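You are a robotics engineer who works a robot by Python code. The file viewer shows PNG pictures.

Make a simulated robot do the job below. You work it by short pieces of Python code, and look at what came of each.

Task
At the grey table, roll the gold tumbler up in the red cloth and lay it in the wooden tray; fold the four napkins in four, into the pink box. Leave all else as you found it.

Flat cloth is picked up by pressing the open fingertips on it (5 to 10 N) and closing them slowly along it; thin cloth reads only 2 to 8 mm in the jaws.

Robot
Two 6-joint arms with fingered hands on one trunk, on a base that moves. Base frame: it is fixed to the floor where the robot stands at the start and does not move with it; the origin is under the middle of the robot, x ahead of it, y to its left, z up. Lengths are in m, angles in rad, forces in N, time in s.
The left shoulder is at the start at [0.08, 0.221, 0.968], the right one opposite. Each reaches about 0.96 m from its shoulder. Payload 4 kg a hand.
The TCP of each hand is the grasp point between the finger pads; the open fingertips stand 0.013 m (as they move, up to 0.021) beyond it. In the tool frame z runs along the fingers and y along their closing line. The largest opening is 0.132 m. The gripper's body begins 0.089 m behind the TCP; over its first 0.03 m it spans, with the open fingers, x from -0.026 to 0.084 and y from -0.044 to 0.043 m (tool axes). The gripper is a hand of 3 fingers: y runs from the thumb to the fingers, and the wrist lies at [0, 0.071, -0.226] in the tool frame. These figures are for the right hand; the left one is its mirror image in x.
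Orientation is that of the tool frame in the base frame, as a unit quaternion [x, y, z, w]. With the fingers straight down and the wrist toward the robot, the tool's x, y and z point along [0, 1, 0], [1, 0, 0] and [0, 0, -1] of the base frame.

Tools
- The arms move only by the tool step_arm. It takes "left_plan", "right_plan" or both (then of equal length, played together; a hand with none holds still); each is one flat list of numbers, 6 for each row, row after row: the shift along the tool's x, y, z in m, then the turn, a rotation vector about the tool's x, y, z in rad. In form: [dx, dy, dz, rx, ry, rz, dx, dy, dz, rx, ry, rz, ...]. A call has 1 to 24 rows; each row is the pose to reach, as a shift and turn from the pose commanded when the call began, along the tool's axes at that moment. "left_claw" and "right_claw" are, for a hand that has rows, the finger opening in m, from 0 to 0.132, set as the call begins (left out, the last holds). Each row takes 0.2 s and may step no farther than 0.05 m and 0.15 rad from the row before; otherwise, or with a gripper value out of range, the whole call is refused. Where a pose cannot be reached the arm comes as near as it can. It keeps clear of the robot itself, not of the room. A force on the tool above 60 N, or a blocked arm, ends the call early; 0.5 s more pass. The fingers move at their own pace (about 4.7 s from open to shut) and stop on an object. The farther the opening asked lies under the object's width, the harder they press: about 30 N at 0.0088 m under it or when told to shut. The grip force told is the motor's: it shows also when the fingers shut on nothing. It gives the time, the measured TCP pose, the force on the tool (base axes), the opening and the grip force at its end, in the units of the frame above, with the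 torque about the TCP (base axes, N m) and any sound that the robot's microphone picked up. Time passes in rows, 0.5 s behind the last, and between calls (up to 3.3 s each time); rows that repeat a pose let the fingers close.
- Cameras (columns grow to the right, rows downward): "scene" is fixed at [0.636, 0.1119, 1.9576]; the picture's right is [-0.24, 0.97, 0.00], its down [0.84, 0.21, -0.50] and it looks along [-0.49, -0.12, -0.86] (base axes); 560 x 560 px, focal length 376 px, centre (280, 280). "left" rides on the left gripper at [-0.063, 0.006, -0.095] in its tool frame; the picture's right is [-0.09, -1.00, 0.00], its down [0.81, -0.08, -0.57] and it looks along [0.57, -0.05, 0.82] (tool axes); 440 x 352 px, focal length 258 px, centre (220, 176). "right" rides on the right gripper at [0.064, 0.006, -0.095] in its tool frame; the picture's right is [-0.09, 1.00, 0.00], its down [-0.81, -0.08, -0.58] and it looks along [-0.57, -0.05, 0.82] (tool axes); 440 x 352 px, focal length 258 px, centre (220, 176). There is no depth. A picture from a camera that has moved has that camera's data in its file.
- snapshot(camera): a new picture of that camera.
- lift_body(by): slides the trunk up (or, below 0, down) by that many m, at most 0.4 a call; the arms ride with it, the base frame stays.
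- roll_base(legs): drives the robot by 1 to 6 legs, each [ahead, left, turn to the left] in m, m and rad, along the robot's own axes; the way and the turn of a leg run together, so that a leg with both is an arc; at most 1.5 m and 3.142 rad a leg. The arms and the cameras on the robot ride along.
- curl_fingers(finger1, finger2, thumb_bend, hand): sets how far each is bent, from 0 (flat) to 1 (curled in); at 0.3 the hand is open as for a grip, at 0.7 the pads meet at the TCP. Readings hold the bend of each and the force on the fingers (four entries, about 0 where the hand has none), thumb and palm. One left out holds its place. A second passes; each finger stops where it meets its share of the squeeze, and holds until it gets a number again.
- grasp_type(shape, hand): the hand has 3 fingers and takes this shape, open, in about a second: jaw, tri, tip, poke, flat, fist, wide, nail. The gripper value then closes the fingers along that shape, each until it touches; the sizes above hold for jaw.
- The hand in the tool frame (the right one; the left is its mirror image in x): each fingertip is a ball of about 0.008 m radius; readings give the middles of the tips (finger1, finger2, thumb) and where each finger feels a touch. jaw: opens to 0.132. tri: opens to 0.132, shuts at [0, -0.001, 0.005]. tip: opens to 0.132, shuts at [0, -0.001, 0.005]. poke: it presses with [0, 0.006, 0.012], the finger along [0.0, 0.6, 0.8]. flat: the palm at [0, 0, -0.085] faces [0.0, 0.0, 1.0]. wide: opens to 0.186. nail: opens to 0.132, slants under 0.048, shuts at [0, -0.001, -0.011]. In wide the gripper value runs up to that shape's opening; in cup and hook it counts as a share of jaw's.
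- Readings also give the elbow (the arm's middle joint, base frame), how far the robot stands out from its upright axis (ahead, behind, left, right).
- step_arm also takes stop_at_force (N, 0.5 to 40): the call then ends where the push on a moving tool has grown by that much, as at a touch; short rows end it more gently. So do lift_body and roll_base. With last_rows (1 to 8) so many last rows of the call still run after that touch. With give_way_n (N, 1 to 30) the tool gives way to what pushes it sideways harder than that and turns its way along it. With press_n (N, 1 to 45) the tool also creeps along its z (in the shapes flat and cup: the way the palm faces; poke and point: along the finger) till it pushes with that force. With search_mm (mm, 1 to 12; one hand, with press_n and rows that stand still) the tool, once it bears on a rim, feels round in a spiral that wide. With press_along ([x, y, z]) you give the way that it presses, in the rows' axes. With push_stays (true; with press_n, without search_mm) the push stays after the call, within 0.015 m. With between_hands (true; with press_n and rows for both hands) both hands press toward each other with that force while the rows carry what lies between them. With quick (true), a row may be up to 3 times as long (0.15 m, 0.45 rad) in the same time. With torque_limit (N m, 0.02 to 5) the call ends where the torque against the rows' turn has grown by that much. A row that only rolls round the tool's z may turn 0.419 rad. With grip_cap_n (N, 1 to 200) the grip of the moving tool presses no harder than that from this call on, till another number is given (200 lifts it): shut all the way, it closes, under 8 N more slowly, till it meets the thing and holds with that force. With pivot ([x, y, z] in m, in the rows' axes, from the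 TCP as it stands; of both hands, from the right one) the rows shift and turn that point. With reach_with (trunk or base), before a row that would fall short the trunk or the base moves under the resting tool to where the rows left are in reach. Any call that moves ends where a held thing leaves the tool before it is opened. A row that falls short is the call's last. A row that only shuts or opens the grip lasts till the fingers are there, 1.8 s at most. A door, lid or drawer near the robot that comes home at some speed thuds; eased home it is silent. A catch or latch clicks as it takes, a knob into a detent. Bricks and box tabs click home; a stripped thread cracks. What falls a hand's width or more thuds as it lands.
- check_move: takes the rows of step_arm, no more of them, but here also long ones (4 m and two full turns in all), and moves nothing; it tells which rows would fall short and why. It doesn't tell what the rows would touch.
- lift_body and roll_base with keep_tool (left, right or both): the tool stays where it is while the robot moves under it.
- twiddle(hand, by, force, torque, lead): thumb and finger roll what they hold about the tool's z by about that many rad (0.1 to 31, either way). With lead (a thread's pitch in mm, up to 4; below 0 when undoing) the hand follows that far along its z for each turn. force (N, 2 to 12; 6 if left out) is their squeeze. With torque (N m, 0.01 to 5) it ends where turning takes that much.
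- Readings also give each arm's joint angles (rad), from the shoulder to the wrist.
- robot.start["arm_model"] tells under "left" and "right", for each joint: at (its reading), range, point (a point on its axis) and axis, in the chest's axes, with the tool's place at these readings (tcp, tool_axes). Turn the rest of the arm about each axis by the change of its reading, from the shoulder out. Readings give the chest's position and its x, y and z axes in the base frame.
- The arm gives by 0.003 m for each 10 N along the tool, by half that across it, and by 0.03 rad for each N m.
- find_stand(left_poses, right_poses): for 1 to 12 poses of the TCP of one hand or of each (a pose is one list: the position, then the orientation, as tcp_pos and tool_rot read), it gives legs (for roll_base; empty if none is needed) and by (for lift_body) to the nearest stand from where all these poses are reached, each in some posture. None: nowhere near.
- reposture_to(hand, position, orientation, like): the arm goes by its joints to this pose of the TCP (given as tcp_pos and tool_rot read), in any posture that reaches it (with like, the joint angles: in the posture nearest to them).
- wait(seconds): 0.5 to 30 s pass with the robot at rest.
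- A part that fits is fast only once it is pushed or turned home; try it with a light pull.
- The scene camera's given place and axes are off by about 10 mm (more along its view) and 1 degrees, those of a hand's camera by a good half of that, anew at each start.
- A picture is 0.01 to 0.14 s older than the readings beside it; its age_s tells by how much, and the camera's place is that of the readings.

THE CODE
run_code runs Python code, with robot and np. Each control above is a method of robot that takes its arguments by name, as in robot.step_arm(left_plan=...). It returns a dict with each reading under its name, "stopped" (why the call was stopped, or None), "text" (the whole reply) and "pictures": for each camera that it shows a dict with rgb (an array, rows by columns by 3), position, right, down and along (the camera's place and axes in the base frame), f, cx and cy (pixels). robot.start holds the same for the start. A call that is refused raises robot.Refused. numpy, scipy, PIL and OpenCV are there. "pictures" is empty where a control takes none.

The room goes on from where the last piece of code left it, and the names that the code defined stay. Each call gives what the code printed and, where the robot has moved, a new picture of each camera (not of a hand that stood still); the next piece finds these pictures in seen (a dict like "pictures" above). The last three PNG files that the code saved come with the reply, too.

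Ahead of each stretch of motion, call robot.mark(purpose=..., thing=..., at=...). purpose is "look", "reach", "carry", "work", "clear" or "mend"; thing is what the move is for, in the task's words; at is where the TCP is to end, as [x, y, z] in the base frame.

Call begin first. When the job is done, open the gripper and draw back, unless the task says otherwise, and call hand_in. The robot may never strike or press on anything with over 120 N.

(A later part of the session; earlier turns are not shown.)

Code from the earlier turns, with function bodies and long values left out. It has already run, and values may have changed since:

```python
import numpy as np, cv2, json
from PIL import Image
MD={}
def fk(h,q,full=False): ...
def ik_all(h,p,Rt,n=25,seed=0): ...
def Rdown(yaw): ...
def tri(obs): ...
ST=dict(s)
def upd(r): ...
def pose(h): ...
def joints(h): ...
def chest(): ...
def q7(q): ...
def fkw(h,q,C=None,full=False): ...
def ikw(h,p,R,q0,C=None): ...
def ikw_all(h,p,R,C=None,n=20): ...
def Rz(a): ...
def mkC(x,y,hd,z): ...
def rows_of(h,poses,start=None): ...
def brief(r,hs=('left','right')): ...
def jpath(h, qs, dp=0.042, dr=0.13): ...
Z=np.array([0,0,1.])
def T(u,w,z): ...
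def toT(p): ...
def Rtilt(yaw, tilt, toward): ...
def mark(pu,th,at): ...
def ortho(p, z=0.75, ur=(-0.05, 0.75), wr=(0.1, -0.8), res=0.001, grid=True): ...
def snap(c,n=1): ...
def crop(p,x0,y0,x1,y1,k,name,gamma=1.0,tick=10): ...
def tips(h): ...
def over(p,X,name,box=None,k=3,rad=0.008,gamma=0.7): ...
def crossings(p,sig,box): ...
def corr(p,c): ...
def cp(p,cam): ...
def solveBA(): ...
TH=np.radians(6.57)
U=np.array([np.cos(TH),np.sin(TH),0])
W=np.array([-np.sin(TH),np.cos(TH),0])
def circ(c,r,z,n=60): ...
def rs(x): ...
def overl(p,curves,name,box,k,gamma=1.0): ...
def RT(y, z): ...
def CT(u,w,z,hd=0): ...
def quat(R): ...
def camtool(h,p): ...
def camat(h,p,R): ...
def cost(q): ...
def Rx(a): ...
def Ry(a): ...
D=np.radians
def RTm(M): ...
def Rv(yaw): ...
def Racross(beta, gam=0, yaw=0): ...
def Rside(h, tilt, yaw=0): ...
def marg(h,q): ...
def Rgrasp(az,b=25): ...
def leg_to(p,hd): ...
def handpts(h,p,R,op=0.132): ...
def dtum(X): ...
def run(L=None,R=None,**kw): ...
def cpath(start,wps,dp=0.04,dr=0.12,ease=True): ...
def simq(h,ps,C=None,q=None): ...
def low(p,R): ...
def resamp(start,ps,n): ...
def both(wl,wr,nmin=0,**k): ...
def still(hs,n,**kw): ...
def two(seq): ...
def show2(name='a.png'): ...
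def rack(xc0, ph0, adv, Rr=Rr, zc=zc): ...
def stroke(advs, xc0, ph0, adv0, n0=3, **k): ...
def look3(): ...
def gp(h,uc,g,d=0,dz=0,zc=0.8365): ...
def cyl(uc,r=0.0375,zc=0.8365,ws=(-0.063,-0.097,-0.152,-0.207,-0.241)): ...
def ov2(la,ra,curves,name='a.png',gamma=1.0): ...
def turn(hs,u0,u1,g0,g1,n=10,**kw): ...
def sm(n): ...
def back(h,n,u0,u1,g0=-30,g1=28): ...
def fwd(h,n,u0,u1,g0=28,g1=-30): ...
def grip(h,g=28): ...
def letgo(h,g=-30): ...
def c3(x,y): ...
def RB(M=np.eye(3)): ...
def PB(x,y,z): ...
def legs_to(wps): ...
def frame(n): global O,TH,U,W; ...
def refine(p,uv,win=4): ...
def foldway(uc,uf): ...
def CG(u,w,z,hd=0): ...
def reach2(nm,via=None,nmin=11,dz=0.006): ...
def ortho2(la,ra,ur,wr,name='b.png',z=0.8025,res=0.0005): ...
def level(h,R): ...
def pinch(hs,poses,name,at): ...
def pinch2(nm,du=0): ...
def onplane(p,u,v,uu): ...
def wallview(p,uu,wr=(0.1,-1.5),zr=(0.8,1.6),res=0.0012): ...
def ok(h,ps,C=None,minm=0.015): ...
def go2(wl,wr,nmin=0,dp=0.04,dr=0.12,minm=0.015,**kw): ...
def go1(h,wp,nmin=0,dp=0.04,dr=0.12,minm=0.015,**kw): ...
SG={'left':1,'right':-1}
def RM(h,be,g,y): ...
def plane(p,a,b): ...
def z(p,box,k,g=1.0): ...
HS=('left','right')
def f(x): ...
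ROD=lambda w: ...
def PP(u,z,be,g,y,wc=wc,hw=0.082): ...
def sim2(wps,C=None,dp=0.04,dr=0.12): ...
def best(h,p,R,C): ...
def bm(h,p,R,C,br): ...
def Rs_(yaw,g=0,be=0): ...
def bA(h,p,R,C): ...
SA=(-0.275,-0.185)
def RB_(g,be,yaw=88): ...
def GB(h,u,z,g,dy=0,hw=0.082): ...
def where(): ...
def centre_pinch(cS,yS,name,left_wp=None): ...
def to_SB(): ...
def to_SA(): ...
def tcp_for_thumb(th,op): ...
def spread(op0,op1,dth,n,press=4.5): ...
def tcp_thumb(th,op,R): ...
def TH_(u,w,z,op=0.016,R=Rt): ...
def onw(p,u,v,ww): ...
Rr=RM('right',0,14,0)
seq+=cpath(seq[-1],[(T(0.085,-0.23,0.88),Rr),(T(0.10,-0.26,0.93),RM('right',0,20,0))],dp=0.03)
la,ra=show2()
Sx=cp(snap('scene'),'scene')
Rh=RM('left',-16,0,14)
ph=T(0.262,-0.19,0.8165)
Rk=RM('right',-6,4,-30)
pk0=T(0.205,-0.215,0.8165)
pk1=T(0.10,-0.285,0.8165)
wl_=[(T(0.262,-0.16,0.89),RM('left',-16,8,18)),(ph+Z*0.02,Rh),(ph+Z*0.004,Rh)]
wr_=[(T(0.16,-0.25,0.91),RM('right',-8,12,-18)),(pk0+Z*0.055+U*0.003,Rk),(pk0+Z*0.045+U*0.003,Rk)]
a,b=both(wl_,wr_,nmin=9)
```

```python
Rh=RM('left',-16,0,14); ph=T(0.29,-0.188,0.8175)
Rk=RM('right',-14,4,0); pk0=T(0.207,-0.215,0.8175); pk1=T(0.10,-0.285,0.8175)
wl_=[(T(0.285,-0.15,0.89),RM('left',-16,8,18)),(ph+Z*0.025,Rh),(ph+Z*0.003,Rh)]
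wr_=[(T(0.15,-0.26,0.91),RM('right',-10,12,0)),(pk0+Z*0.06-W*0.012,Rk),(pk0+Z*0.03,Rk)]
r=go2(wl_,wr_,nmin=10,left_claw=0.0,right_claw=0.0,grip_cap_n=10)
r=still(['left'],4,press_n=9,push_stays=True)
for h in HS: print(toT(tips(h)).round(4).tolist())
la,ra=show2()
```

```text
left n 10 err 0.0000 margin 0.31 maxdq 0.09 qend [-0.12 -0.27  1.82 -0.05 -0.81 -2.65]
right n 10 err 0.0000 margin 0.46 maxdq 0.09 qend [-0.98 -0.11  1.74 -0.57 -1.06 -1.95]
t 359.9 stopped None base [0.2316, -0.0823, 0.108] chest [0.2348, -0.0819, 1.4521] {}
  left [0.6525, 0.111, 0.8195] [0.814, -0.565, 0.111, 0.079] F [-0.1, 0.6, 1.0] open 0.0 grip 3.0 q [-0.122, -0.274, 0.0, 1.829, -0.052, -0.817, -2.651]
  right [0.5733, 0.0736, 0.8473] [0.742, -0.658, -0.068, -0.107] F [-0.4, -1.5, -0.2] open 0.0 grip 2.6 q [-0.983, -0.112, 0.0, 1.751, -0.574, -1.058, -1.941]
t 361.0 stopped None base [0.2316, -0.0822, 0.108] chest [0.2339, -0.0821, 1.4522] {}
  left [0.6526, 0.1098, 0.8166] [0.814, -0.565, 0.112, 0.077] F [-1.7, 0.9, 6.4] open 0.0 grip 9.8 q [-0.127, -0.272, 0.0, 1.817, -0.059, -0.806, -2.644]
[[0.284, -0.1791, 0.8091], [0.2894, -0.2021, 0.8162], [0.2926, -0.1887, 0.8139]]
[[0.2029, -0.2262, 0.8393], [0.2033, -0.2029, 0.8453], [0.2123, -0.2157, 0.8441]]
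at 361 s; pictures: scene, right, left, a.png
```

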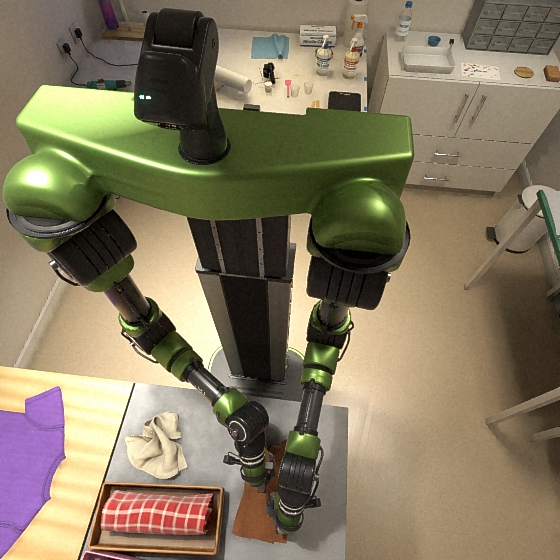

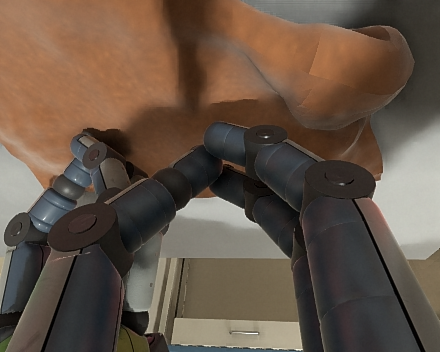

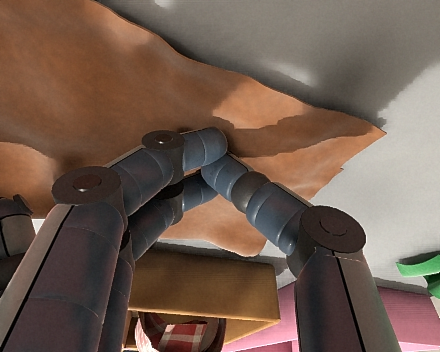

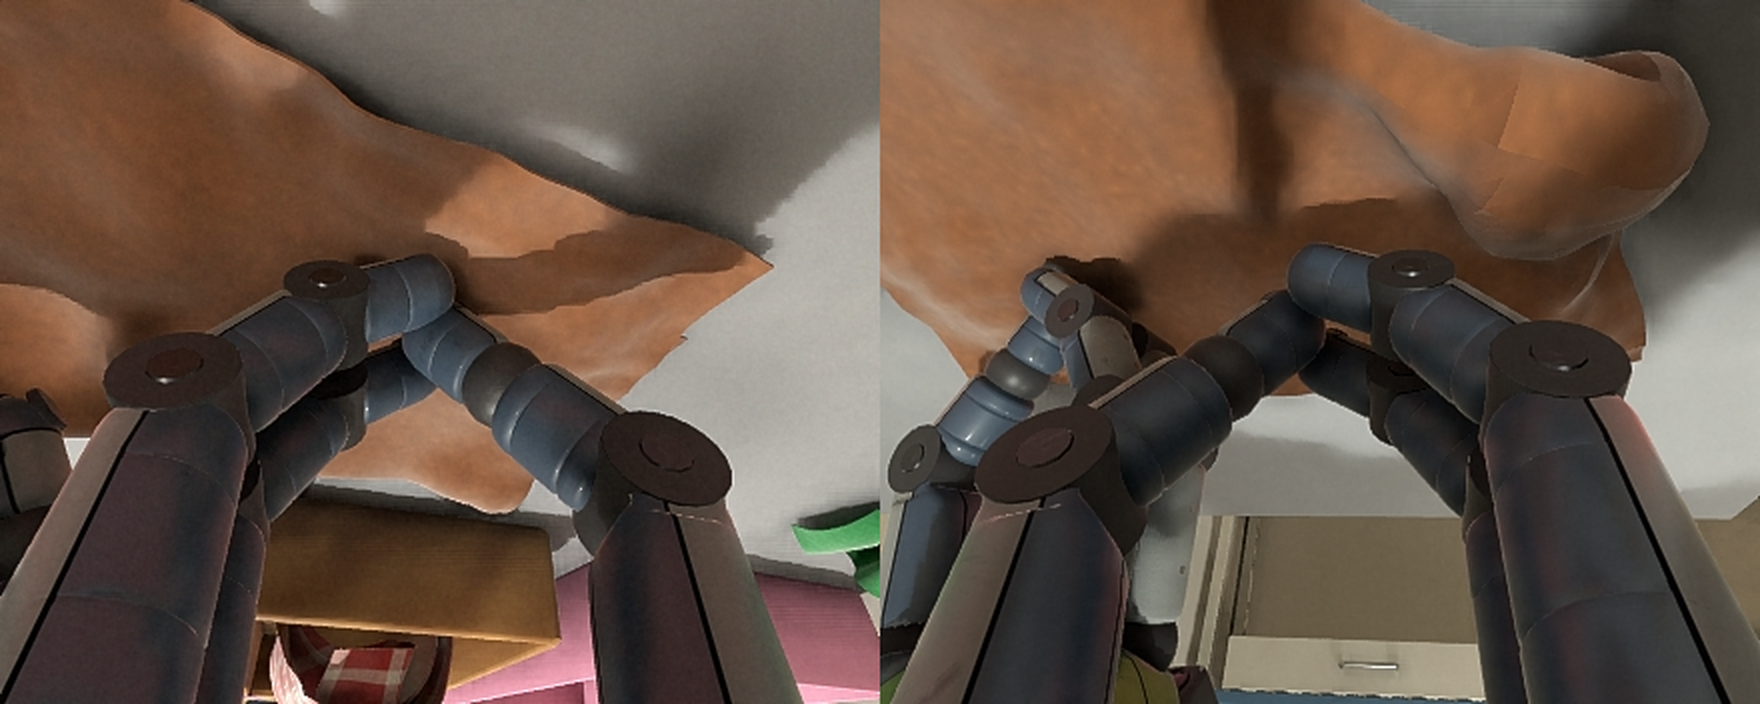

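```python
Rk2=RM('right',-5,3,-10)
wp=[(T(0.204,-0.212,0.8215),RM('right',-12,4,0)),(T(0.19,-0.216,0.8185),RM('right',-9,4,-4)),(T(0.16,-0.232,0.8175),Rk2),(T(0.125,-0.258,0.8172),Rk2),(T(0.095,-0.285,0.8172),Rk2)]
seq=cpath(pose('right'),wp,dp=0.012)
seq+=cpath(seq[-1],[(T(0.088,-0.29,0.84),Rk2),(T(0.10,-0.285,0.90),RM('right',-5,14,-4))],dp=0.03)
assert ok('right',seq)
r=run(R=seq)
la,ra=show2()
Sx=cp(snap('scene'),'scene')
Image.fromarray(np.hstack([ortho(p,0.804,(0.05,0.42),(-0.08,-0.33),0.00045) for p in(Sx,ra)])).save('b.png')
```

```text
right n 18 err 0.0000 margin 0.48 maxdq 0.11 qend [-1.37 -0.37  2.08 -0.89 -1.38 -1.8 ]
t 365.2 stopped None base [0.2316, -0.0822, 0.108] chest [0.2335, -0.0826, 1.4521] {}
  right [0.4742, -0.0088, 0.9004] [0.767, -0.629, 0.046, -0.121] F [-0.7, -0.7, -0.7] open 0.0 grip 3.1 q [-1.381, -0.372, 0.0, 2.087, -0.892, -1.382, -1.794]
at 365 s; pictures: scene, right, a.png, b.png
```

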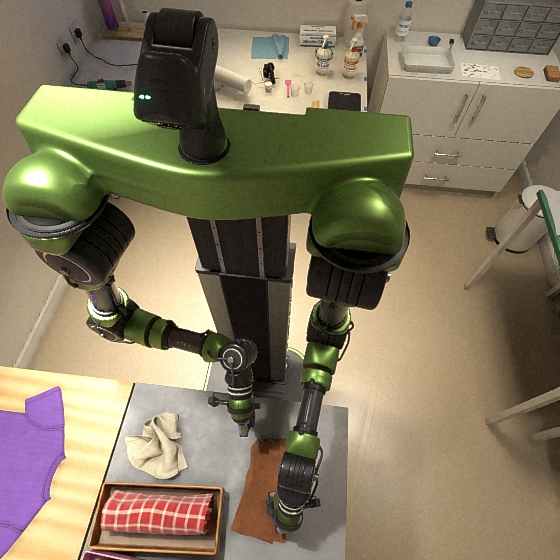

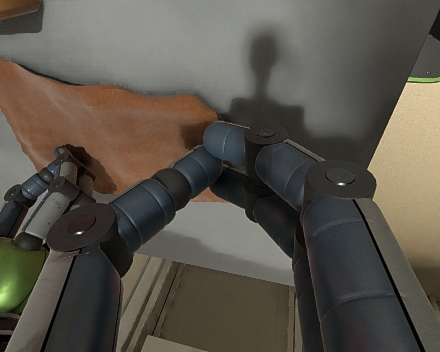

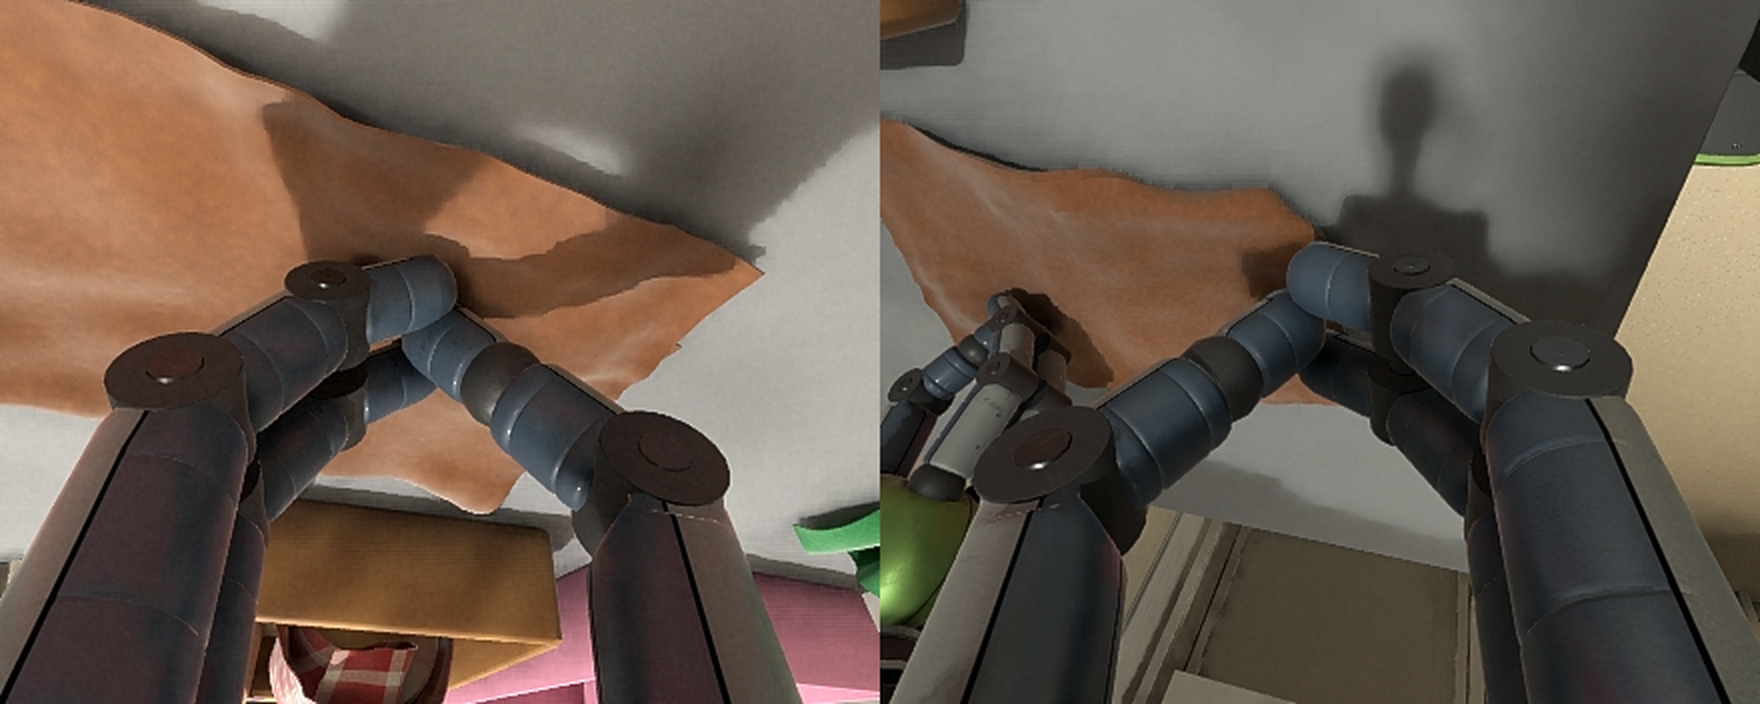

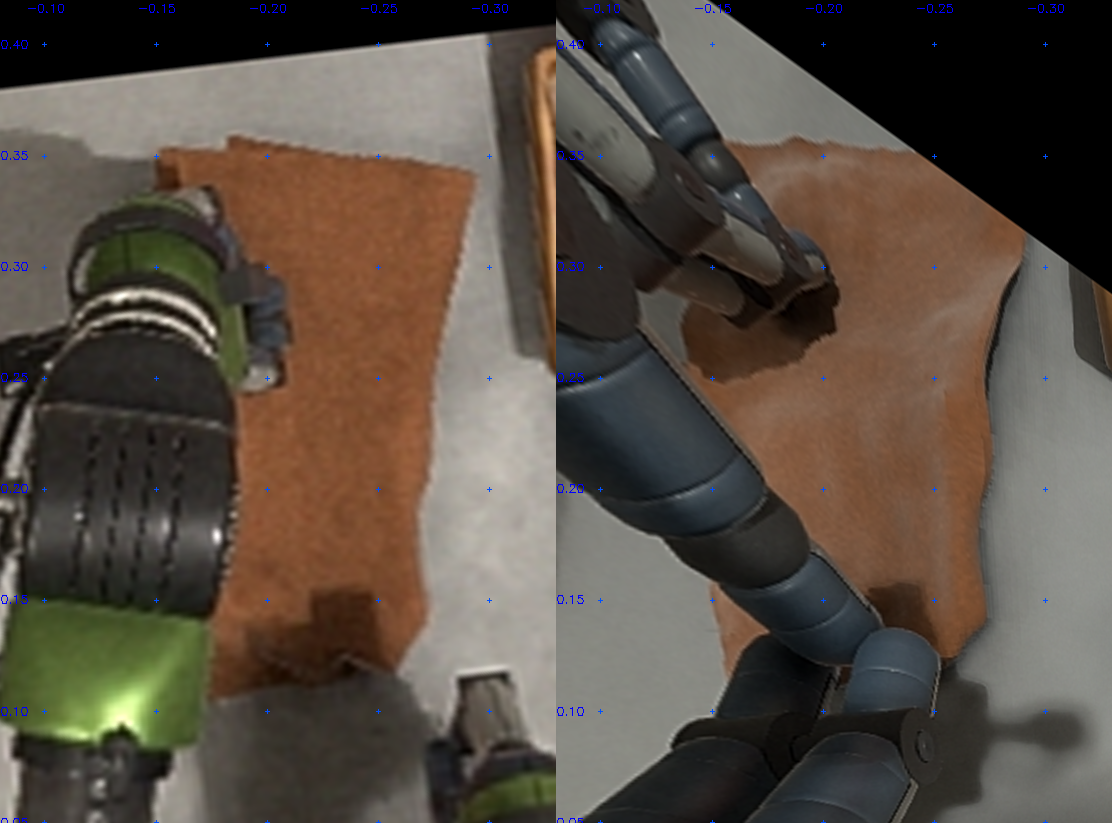

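```python
mark('reach','brown napkin',T(0.235,-0.17,0.815))
wl_=[(T(0.288,-0.185,0.85),RM('left',-16,2,14)),(T(0.22,-0.115,0.935),RM('left',-10,14,20))]
wr_=[(T(0.15,-0.30,0.925),RM('right',-5,14,-2)),(T(0.20,-0.30,0.94),RM('right',-5,10,0))]
r=go2(wl_,wr_,nmin=8,left_claw=0.04,right_claw=0.04)
la,ra=show2()
Sx=cp(snap('scene'),'scene')
Image.fromarray(np.hstack([ortho(p,0.804,(0.05,0.42),(-0.08,-0.33),0.00045) for p in(la,Sx,ra)])).save('b.png')
```

```text
left n 8 err 0.0000 margin 0.25 maxdq 0.08 qend [-0.05 -0.61  2.32 -0.28 -0.79 -2.6 ]
right n 8 err 0.0000 margin 0.42 maxdq 0.07 qend [-0.97 -0.24  2.13 -0.66 -1.3  -2.17]
t 367.5 stopped None base [0.2316, -0.0822, 0.108] chest [0.2338, -0.0822, 1.4521] {}
  left [0.5736, 0.1749, 0.9314] [0.836, -0.529, 0.137, -0.054] F [1.2, 0.2, 0.2] open 0.0398 grip 0.3 q [-0.047, -0.613, 0.0, 2.314, -0.269, -0.782, -2.599]
  right [0.5761, -0.0103, 0.9398] [0.745, -0.66, 0.025, -0.096] F [-0.5, -0.3, -0.4] open 0.0386 grip 0.1 q [-0.972, -0.246, 0.0, 2.131, -0.663, -1.299, -2.161]
at 367 s; pictures: scene, right, left, a.png, b.png
```

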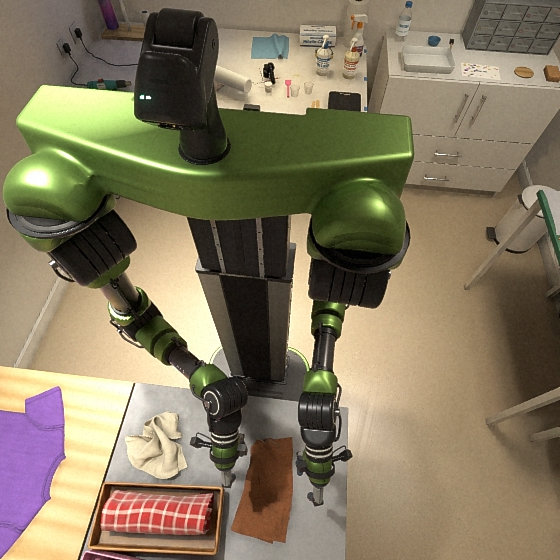

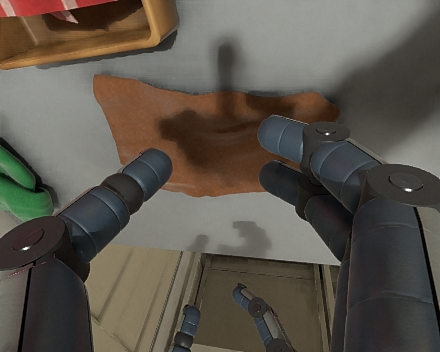

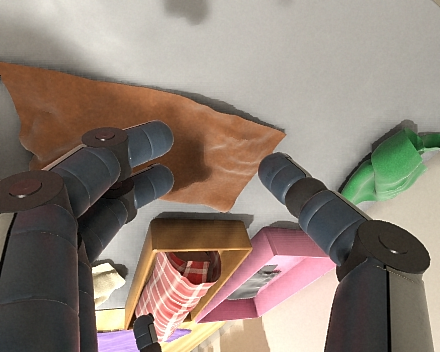

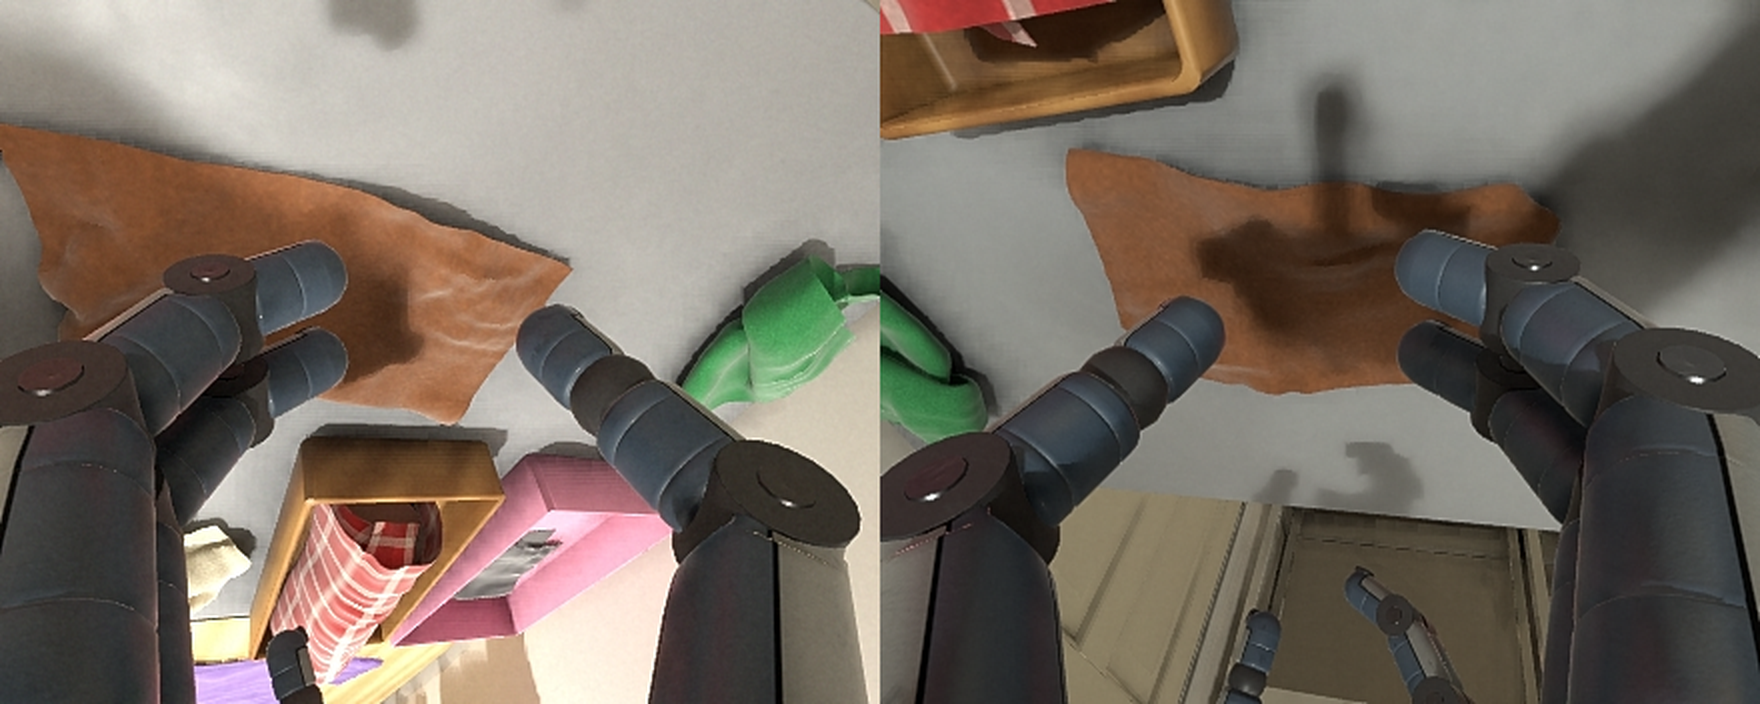

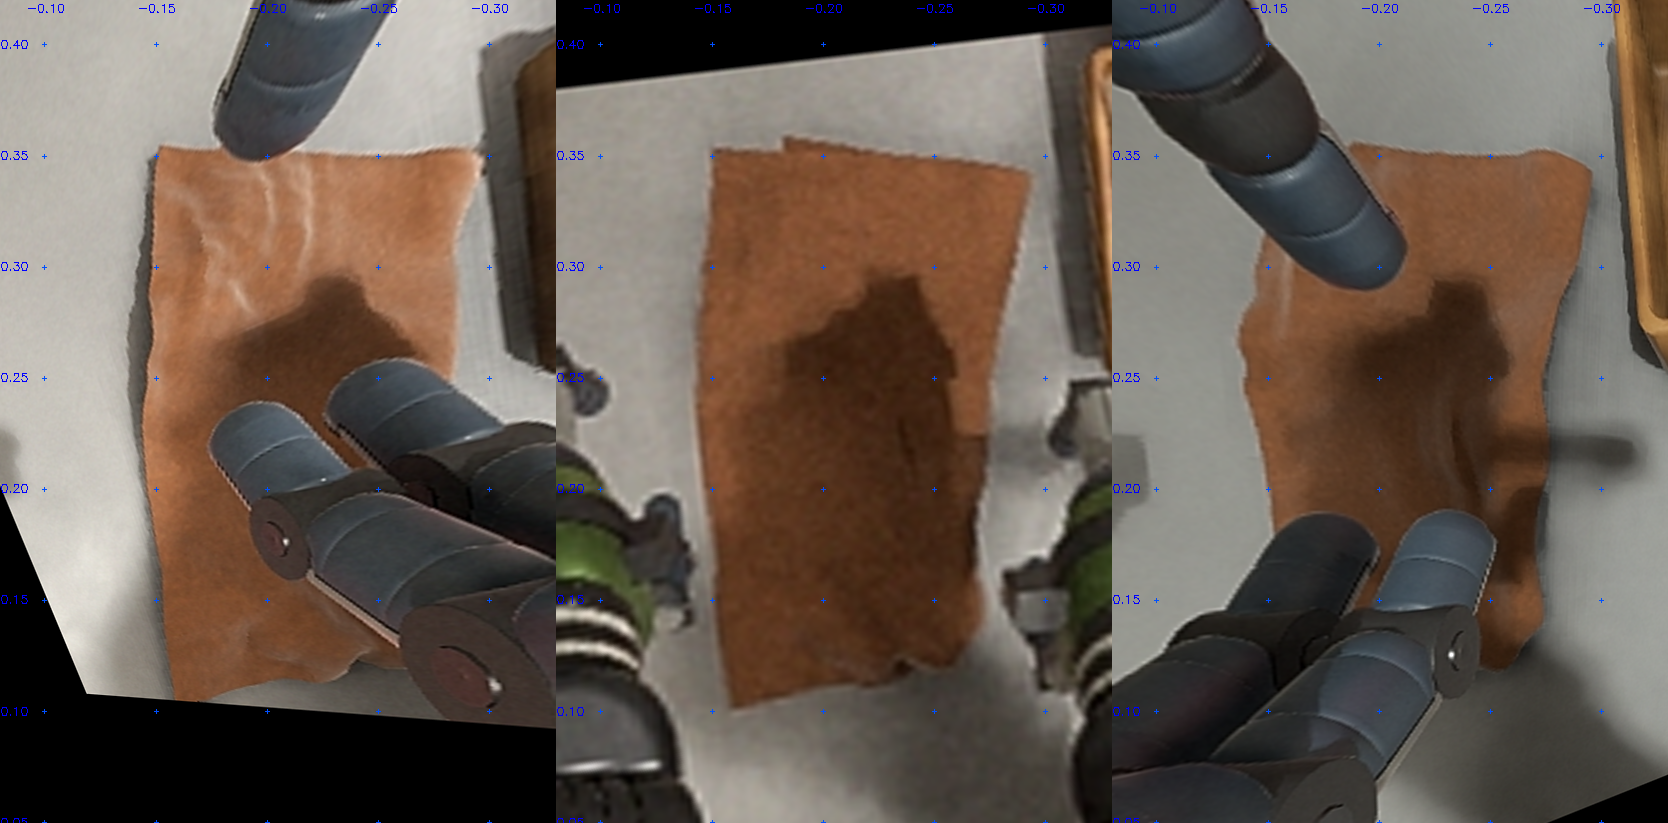

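```python
C=CT(*SA,1.452)
for nm,h,u,be,g,y in[('near','left',0.135,-8,0,0),('far','right',0.325,-8,0,0)]:
    print(nm,[bA(h,T(u+du,w,z_),RM(h,be_,g,y),C) for du,w,z_,be_ in[(0,-0.165,0.815,0),(0.03,-0.17,0.95,-10),(0.05,-0.15,1.06,-12),(0.05,-0.275,0.93,-10),(0.05,-0.165,0.82,0)]])
def arm_pts(h,q,C=None):
    c,A=C or chest(); pp,RR,pts,axs=fk(h,q,True); return np.array([c+A@p for p in pts]+[c+A@pp]),A@RR
def seg_d(a0,a1,b0,b1):
    t=np.linspace(0,1,12)[:,None]; A_=a0+(a1-a0)*t; B_=b0+(b1-b0)*t
    return np.linalg.norm(A_[:,None]-B_[None],axis=2).min()
def caps(h,q,C=None):
    P,R=arm_pts(h,q,C); tcp=P[-1]; sx=-SG[h]
    L=lambda x,y,z: tcp+R@np.array([x*sx,y,z])
    return [(P[1],P[2],0.06),(P[2],P[3],0.05),(P[3],P[4],0.045),(P[4],P[5],0.055),(P[5],L(0,0.01,-0.13),0.045),(L(0,0,-0.13),L(0,0,-0.09),0.04),
            (L(0,0.035,-0.09),L(0,0.045,-0.04),0.025),(L(0,-0.035,-0.09),L(0,-0.045,-0.04),0.014),(L(0,0.045,-0.04),L(0,0.008,0.004),0.02),(L(0,-0.045,-0.04),L(0,-0.008,0.004),0.01),(L(0.03,0,-0.11),L(0.07,0.006,-0.105),0.02)]
def clear(pl,pr,C=None,ql=None,qr=None):
    ql,_=ikw('left',*pl,np.array([-0.3,0.2,1.7,-0.4,-1.0,-2.5]) if ql is None else ql,C); qr,_=ikw('right',*pr,np.array([-0.3,0.2,1.7,-0.4,-1.0,-2.5]) if qr is None else qr,C)
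    return round(min(seg_d(a0,a1,b0,b1)-ra_-rb_ for a0,a1,ra_ in caps('left',ql,C) for b0,b1,rb_ in caps('right',qr,C)),3)
for w,z_,be,gl,gr,du in[(-0.165,0.815,0,0,0,0),(-0.165,0.815,-5,0,0,0),(-0.15,1.06,-12,5,0,0.05),(-0.275,0.93,-12,5,0,0.05)]:
    print(w,z_,clear((T(0.145+du,w,z_),RM('left',be,gl,0)),(T(0.31+du,w,z_),RM('right',be,gr,0)),C))
```

```text
near [0.64, 0.43, 0.31, 0.64, 0.55]
far [0.53, 0.33, 0.32, 0.1, 0.53]
-0.165 0.815 -0.021
-0.165 0.815 0.004
-0.15 1.06 0.029
-0.275 0.93 0.008
at 367 s; pictures: none, as the robot has not moved
```

```python
sc=cp(snap('scene',4),'scene')
la,ra=show2()
Image.fromarray(ortho(sc,0.802,(-0.05,0.65),(0.08,-0.72),0.0008)).save('b.png')
Image.fromarray(sc['rgb']).resize((1120,1120),Image.LANCZOS).save('c.png')
where()
```

```text
stand [-0.1498 -0.331 ] -0.38 chest z 1.452 [[0.2194, -0.1148, 0.9314], [0.2007, -0.299, 0.9398]]
at 367 s; pictures: a.png, b.png, c.png
```

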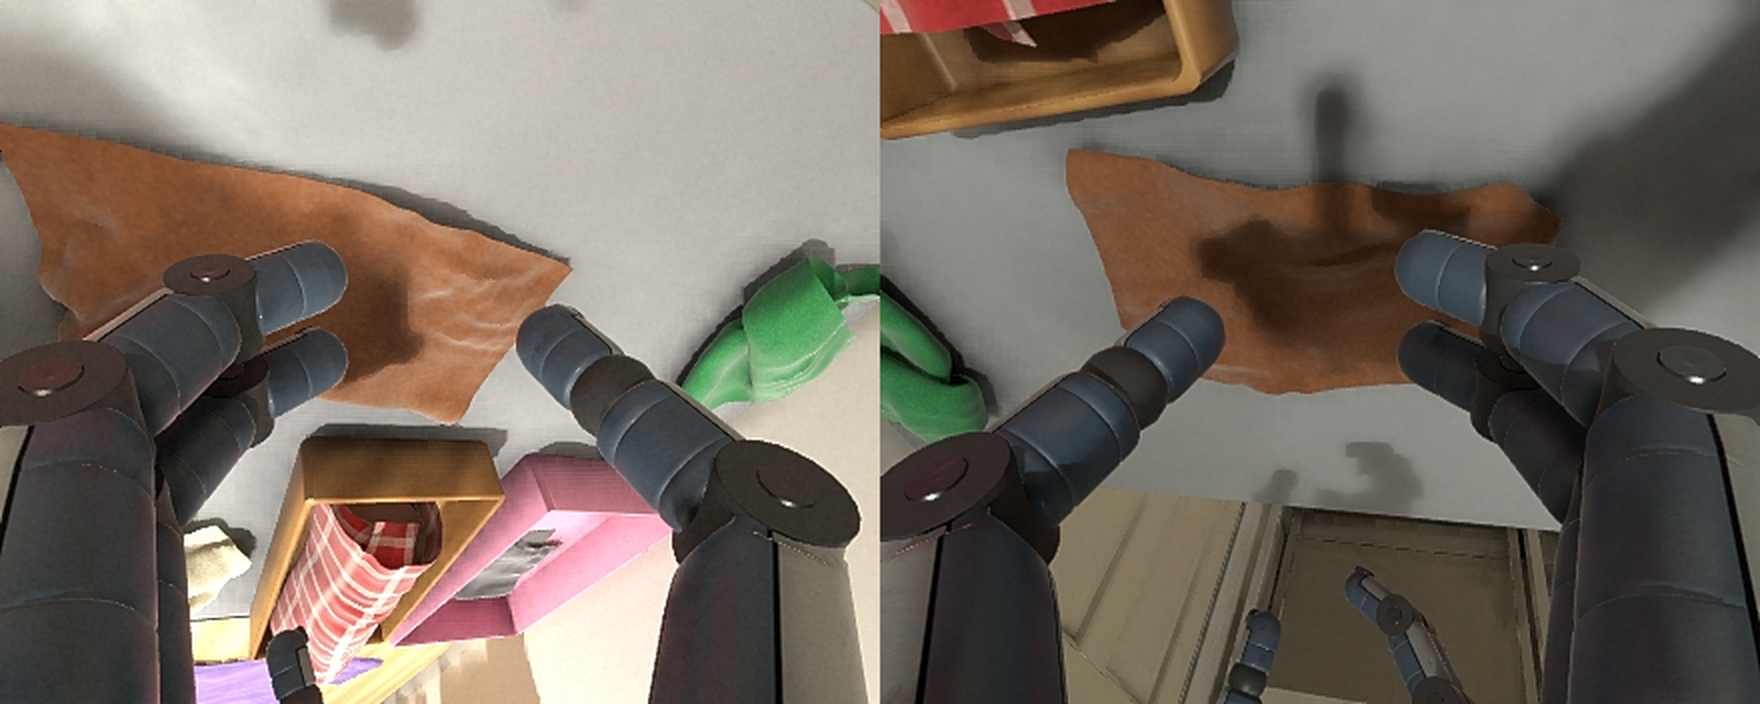

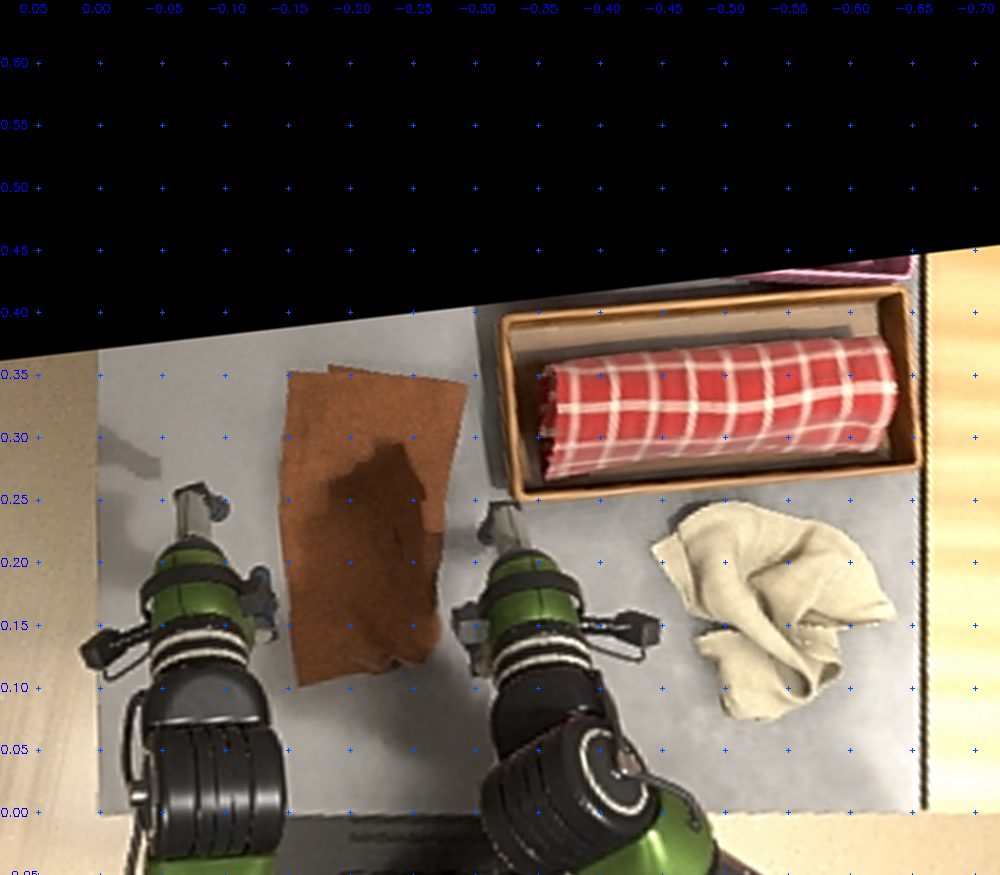

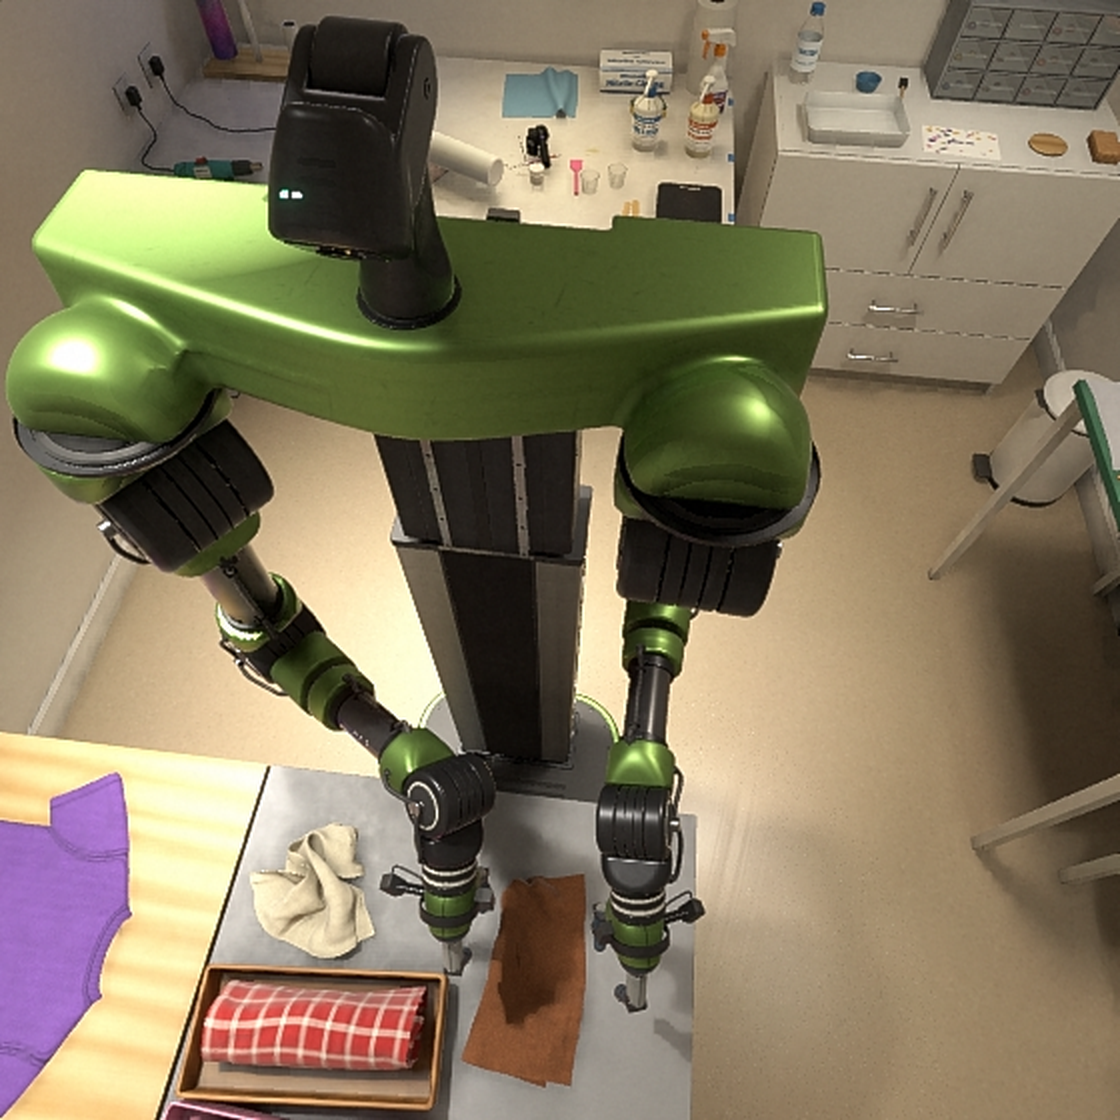

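```python
la=cp(snap('left',6),'left'); ra=cp(snap('right',6),'right'); sc=cp(snap('scene',8),'scene')
g=lambda im:(255*(im/255.)**0.65).astype(np.uint8)
ims=[g(ortho(p,0.803,(0.06,0.40),(-0.10,-0.33),0.0004)) for p in(sc,la,ra)]
Image.fromarray(np.hstack(ims)).save('a.png')
print({k:v for k,v in ST.items() if 'stand' in k or 'out' in k or 'ahead' in k})
print(MD['left']['lo'].round(2),MD['left']['hi'].round(2))
def Cat(u,w,hd,z):
    c,A=chest(); x,y,h0=ST['robot x, y, heading']
    Rr=Rz(TH+D(hd)-h0); b=np.array([x,y,0]); c2=T(u,w,0)+Rr@(c-b); c2[2]=z
    return c2,Rr@A
def best(h,p,R,C,seeds=None):
    out=[]
    for sd in seeds or [[-0.3,0.5,1.5,-0.4,-1.3,-2.6],[-0.2,0.3,1.5,-0.6,-1.6,-1.5],[-0.2,0.3,1.5,-0.6,-1.6,0],[-0.2,0.3,1.5,-0.6,-1.6,1.5]]:
        q,e=ikw(h,p,R,np.array(sd),C)
        if e<1e-3: out.append((round(float(marg(h,q)),2),q))
    return max(out,key=lambda t:t[0]) if out else (-1,None)
C=Cat(*SA,0,1.452)
for h in HS:
  for u in (0.11,0.23,0.35):
    print(h,u,[(y,best(h,T(u,-0.17,0.815),RM(h,0,0,y),C)[0]) for y in range(-30,211,15)])
```

```text
{'stands out': [0.42, 0.29, 0.31, 0.34], "left joints allow a turn about the tool's z of": [0.175, -1.571], "right joints allow a turn about the tool's z of": [1.047, -0.524], 'left hand out of reach, approached as far as the arm can': 'row 10 (row 10: joint 6 at its end (1 is at the shoulder); short by 0.046 m and 0.07 rad)', 'right hand out of reach, approached as far as the arm can': 'row 2 (row 2: joint 3 at its end (1 is at the shoulder); short by 0.023 m and 0.0 rad)'}
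[-1.87 -1.15  0.03 -2.86 -2.01 -3.  ] [1.87 2.16 2.57 2.86 2.01 3.  ]
left 0.11 [(-30, -1), (-15, 0.37), (0, 0.71), (15, 0.77), (30, 0.6), (45, 0.43), (60, 0.27), (75, 0.13), (90, 0.0), (105, -1), (120, -1), (135, -1), (150, -1), (165, -1), (180, -1), (195, -1), (210, 0.06)]
left 0.23 [(-30, -1), (-15, 0.15), (0, 0.51), (15, 0.82), (30, 0.75), (45, 0.59), (60, 0.44), (75, 0.3), (90, 0.17), (105, 0.07), (120, 0.0), (135, -1), (150, -1), (165, -1), (180, -1), (195, 0.03), (210, 0.11)]
left 0.35 [(-30, 0.13), (-15, 0.02), (0, 0.43), (15, 0.78), (30, 0.85), (45, 0.73), (60, 0.55), (75, -1), (90, -1), (105, -1), (120, -1), (135, -1), (150, -1), (165, -1), (180, -1), (195, -1), (210, -1)]
right 0.11 [(-30, 0.08), (-15, 0.46), (0, 0.78), (15, 0.73), (30, 0.56), (45, 0.4), (60, 0.24), (75, 0.1), (90, -1), (105, -1), (120, -1), (135, -1), (150, -1), (165, -1), (180, -1), (195, -1), (210, 0.11)]
right 0.23 [(-30, -1), (-15, 0.23), (0, 0.59), (15, 0.88), (30, 0.73), (45, 0.57), (60, 0.42), (75, 0.28), (90, 0.17), (105, 0.08), (120, 0.02), (135, -1), (150, -1), (165, -1), (180, 0.01), (195, 0.07), (210, 0.16)]
right 0.35 [(-30, 0.05), (-15, 0.11), (0, 0.51), (15, 0.86), (30, 0.76), (45, 0.61), (60, 0.31), (75, -1), (90, -1), (105, -1), (120, -1), (135, -1), (150, -1), (165, -1), (180, -1), (195, -1), (210, -1)]
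at 367 s; pictures: a.png
```

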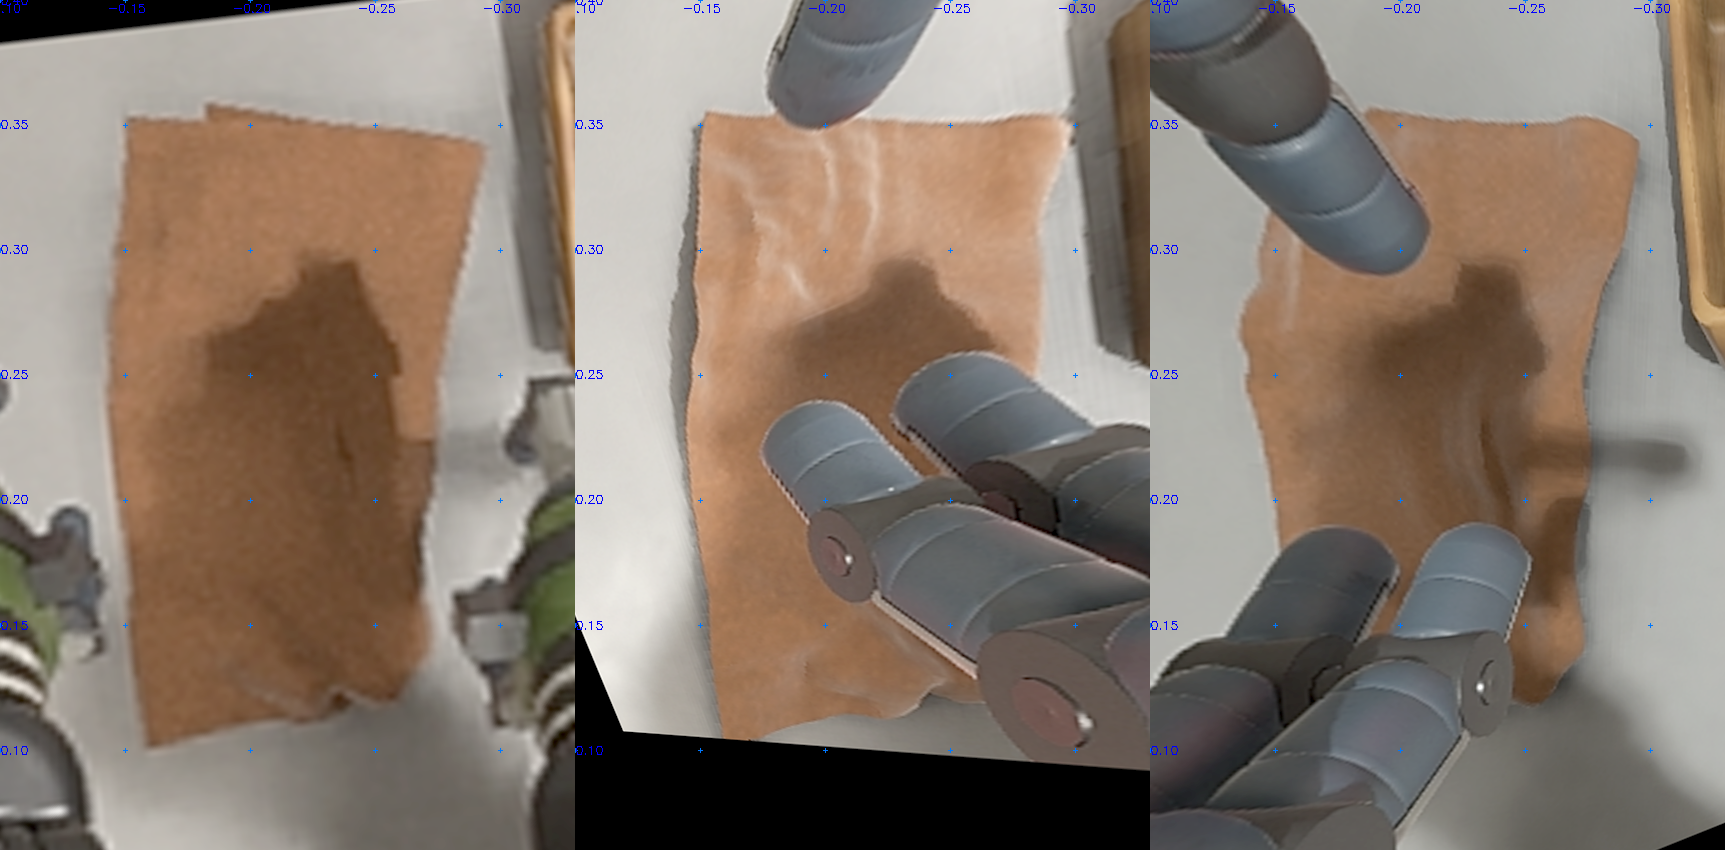

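```python
import itertools
def qs(h,p,R,C):
    q,e=ikw(h,p,R,np.array([-0.3,0.3,1.6,-0.4,-1.2,-2.3]),C)
    return (q,float(marg(h,q))) if e<1e-3 else (q,-1)
def clq(ql,qr,C): return min(seg_d(a0,a1,b0,b1)-ra_-rb_ for a0,a1,ra_ in caps('left',ql,C) for b0,b1,rb_ in caps('right',qr,C))
print(chest()[0],ST.get('left_elbow'),arm_pts('left',joints('left'))[0].round(3))
for nm,C in (('SB',chest()),('SA',Cat(*SA,0,1.452))):
  for (w,z) in ((-0.162,0.815),(-0.16,1.06),(-0.275,0.93)):
    print(nm,w,z)
    for (bl,gl,yl),(br,gr,yr) in [((0,0,15),(0,0,0)),((0,0,45),(0,0,0)),((0,0,45),(0,0,45)),((0,0,30),(0,0,20)),((-15,10,30),(-15,0,20)),((-25,15,30),(-20,0,20)),((0,20,45),(0,20,45))]:
        ql,ml=qs('left',T(0.125,w,z),RM('left',bl,gl,yl),C); qr,mr=qs('right',T(0.33,w,z),RM('right',br,gr,yr),C)
        print('  ',(bl,gl,yl),(br,gr,yr),'m %.2f %.2f clear %.3f'%(ml,mr,clq(ql,qr,C)))
```

```text
[ 0.2338 -0.0822  1.4521] [0.104, 0.134, 1.124] [[0.286 0.145 1.556]
 [0.286 0.145 1.453]
 [0.103 0.134 1.123]
 [0.216 0.141 1.1  ]
 [0.446 0.156 1.131]
 [0.5   0.173 1.091]
 [0.572 0.174 0.932]]
SB -0.162 0.815
   (0, 0, 15) (0, 0, 0) m 0.51 0.93 clear 0.035
   (0, 0, 45) (0, 0, 0) m 0.55 0.93 clear 0.011
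   (0, 0, 45) (0, 0, 45) m 0.55 0.56 clear 0.011
   (0, 0, 30) (0, 0, 20) m 0.53 0.77 clear 0.021
   (-15, 10, 30) (-15, 0, 20) m 0.40 0.94 clear 0.082
   (-25, 15, 30) (-20, 0, 20) m 0.34 1.02 clear 0.101
   (0, 20, 45) (0, 20, 45) m 0.33 -1.00 clear 0.042
SB -0.16 1.06
   (0, 0, 15) (0, 0, 0) m -1.00 0.38 clear 0.013
   (0, 0, 45) (0, 0, 0) m -1.00 0.38 clear -0.007
   (0, 0, 45) (0, 0, 45) m -1.00 0.01 clear -0.018
   (0, 0, 30) (0, 0, 20) m -1.00 0.23 clear -0.008
   (-15, 10, 30) (-15, 0, 20) m -1.00 0.37 clear 0.089
   (-25, 15, 30) (-20, 0, 20) m -1.00 0.43 clear 0.135
   (0, 20, 45) (0, 20, 45) m -1.00 0.06 clear -0.044
SB -0.275 0.93
   (0, 0, 15) (0, 0, 0) m 0.29 0.54 clear -0.001
   (0, 0, 45) (0, 0, 0) m 0.07 0.54 clear -0.016
   (0, 0, 45) (0, 0, 45) m 0.07 0.25 clear -0.031
   (0, 0, 30) (0, 0, 20) m 0.24 0.50 clear -0.019
   (-15, 10, 30) (-15, 0, 20) m 0.28 0.70 clear 0.051
   (-25, 15, 30) (-20, 0, 20) m 0.30 0.72 clear 0.088
   (0, 20, 45) (0, 20, 45) m -1.00 0.26 clear -0.081
SA -0.162 0.815
   (0, 0, 15) (0, 0, 0) m 0.80 0.54 clear -0.016
   (0, 0, 45) (0, 0, 0) m 0.46 0.54 clear -0.050
   (0, 0, 45) (0, 0, 45) m 0.46 0.73 clear -0.046
   (0, 0, 30) (0, 0, 20) m 0.63 0.92 clear -0.040
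   (-15, 10, 30) (-15, 0, 20) m 0.82 0.95 clear 0.034
   (-25, 15, 30) (-20, 0, 20) m 0.81 0.95 clear 0.078
   (0, 20, 45) (0, 20, 45) m 0.36 0.56 clear 0.007
SA -0.16 1.06
   (0, 0, 15) (0, 0, 0) m 0.18 0.28 clear -0.024
   (0, 0, 45) (0, 0, 0) m -1.00 0.28 clear -0.039
   (0, 0, 45) (0, 0, 45) m -1.00 0.21 clear -0.059
   (0, 0, 30) (0, 0, 20) m 0.06 0.40 clear -0.040
   (-15, 10, 30) (-15, 0, 20) m 0.19 0.52 clear 0.022
   (-25, 15, 30) (-20, 0, 20) m 0.14 0.58 clear 0.052
   (0, 20, 45) (0, 20, 45) m 0.03 0.31 clear -0.066
SA -0.275 0.93
   (0, 0, 15) (0, 0, 0) m 0.43 0.16 clear -0.062
   (0, 0, 45) (0, 0, 0) m 0.12 0.16 clear -0.080
   (0, 0, 45) (0, 0, 45) m 0.12 0.52 clear -0.092
   (0, 0, 30) (0, 0, 20) m 0.28 0.54 clear -0.083
   (-15, 10, 30) (-15, 0, 20) m 0.49 0.55 clear -0.017
   (-25, 15, 30) (-20, 0, 20) m 0.65 0.54 clear 0.013
   (0, 20, 45) (0, 20, 45) m 0.09 0.60 clear -0.081
at 367 s; pictures: none, as the robot has not moved
```

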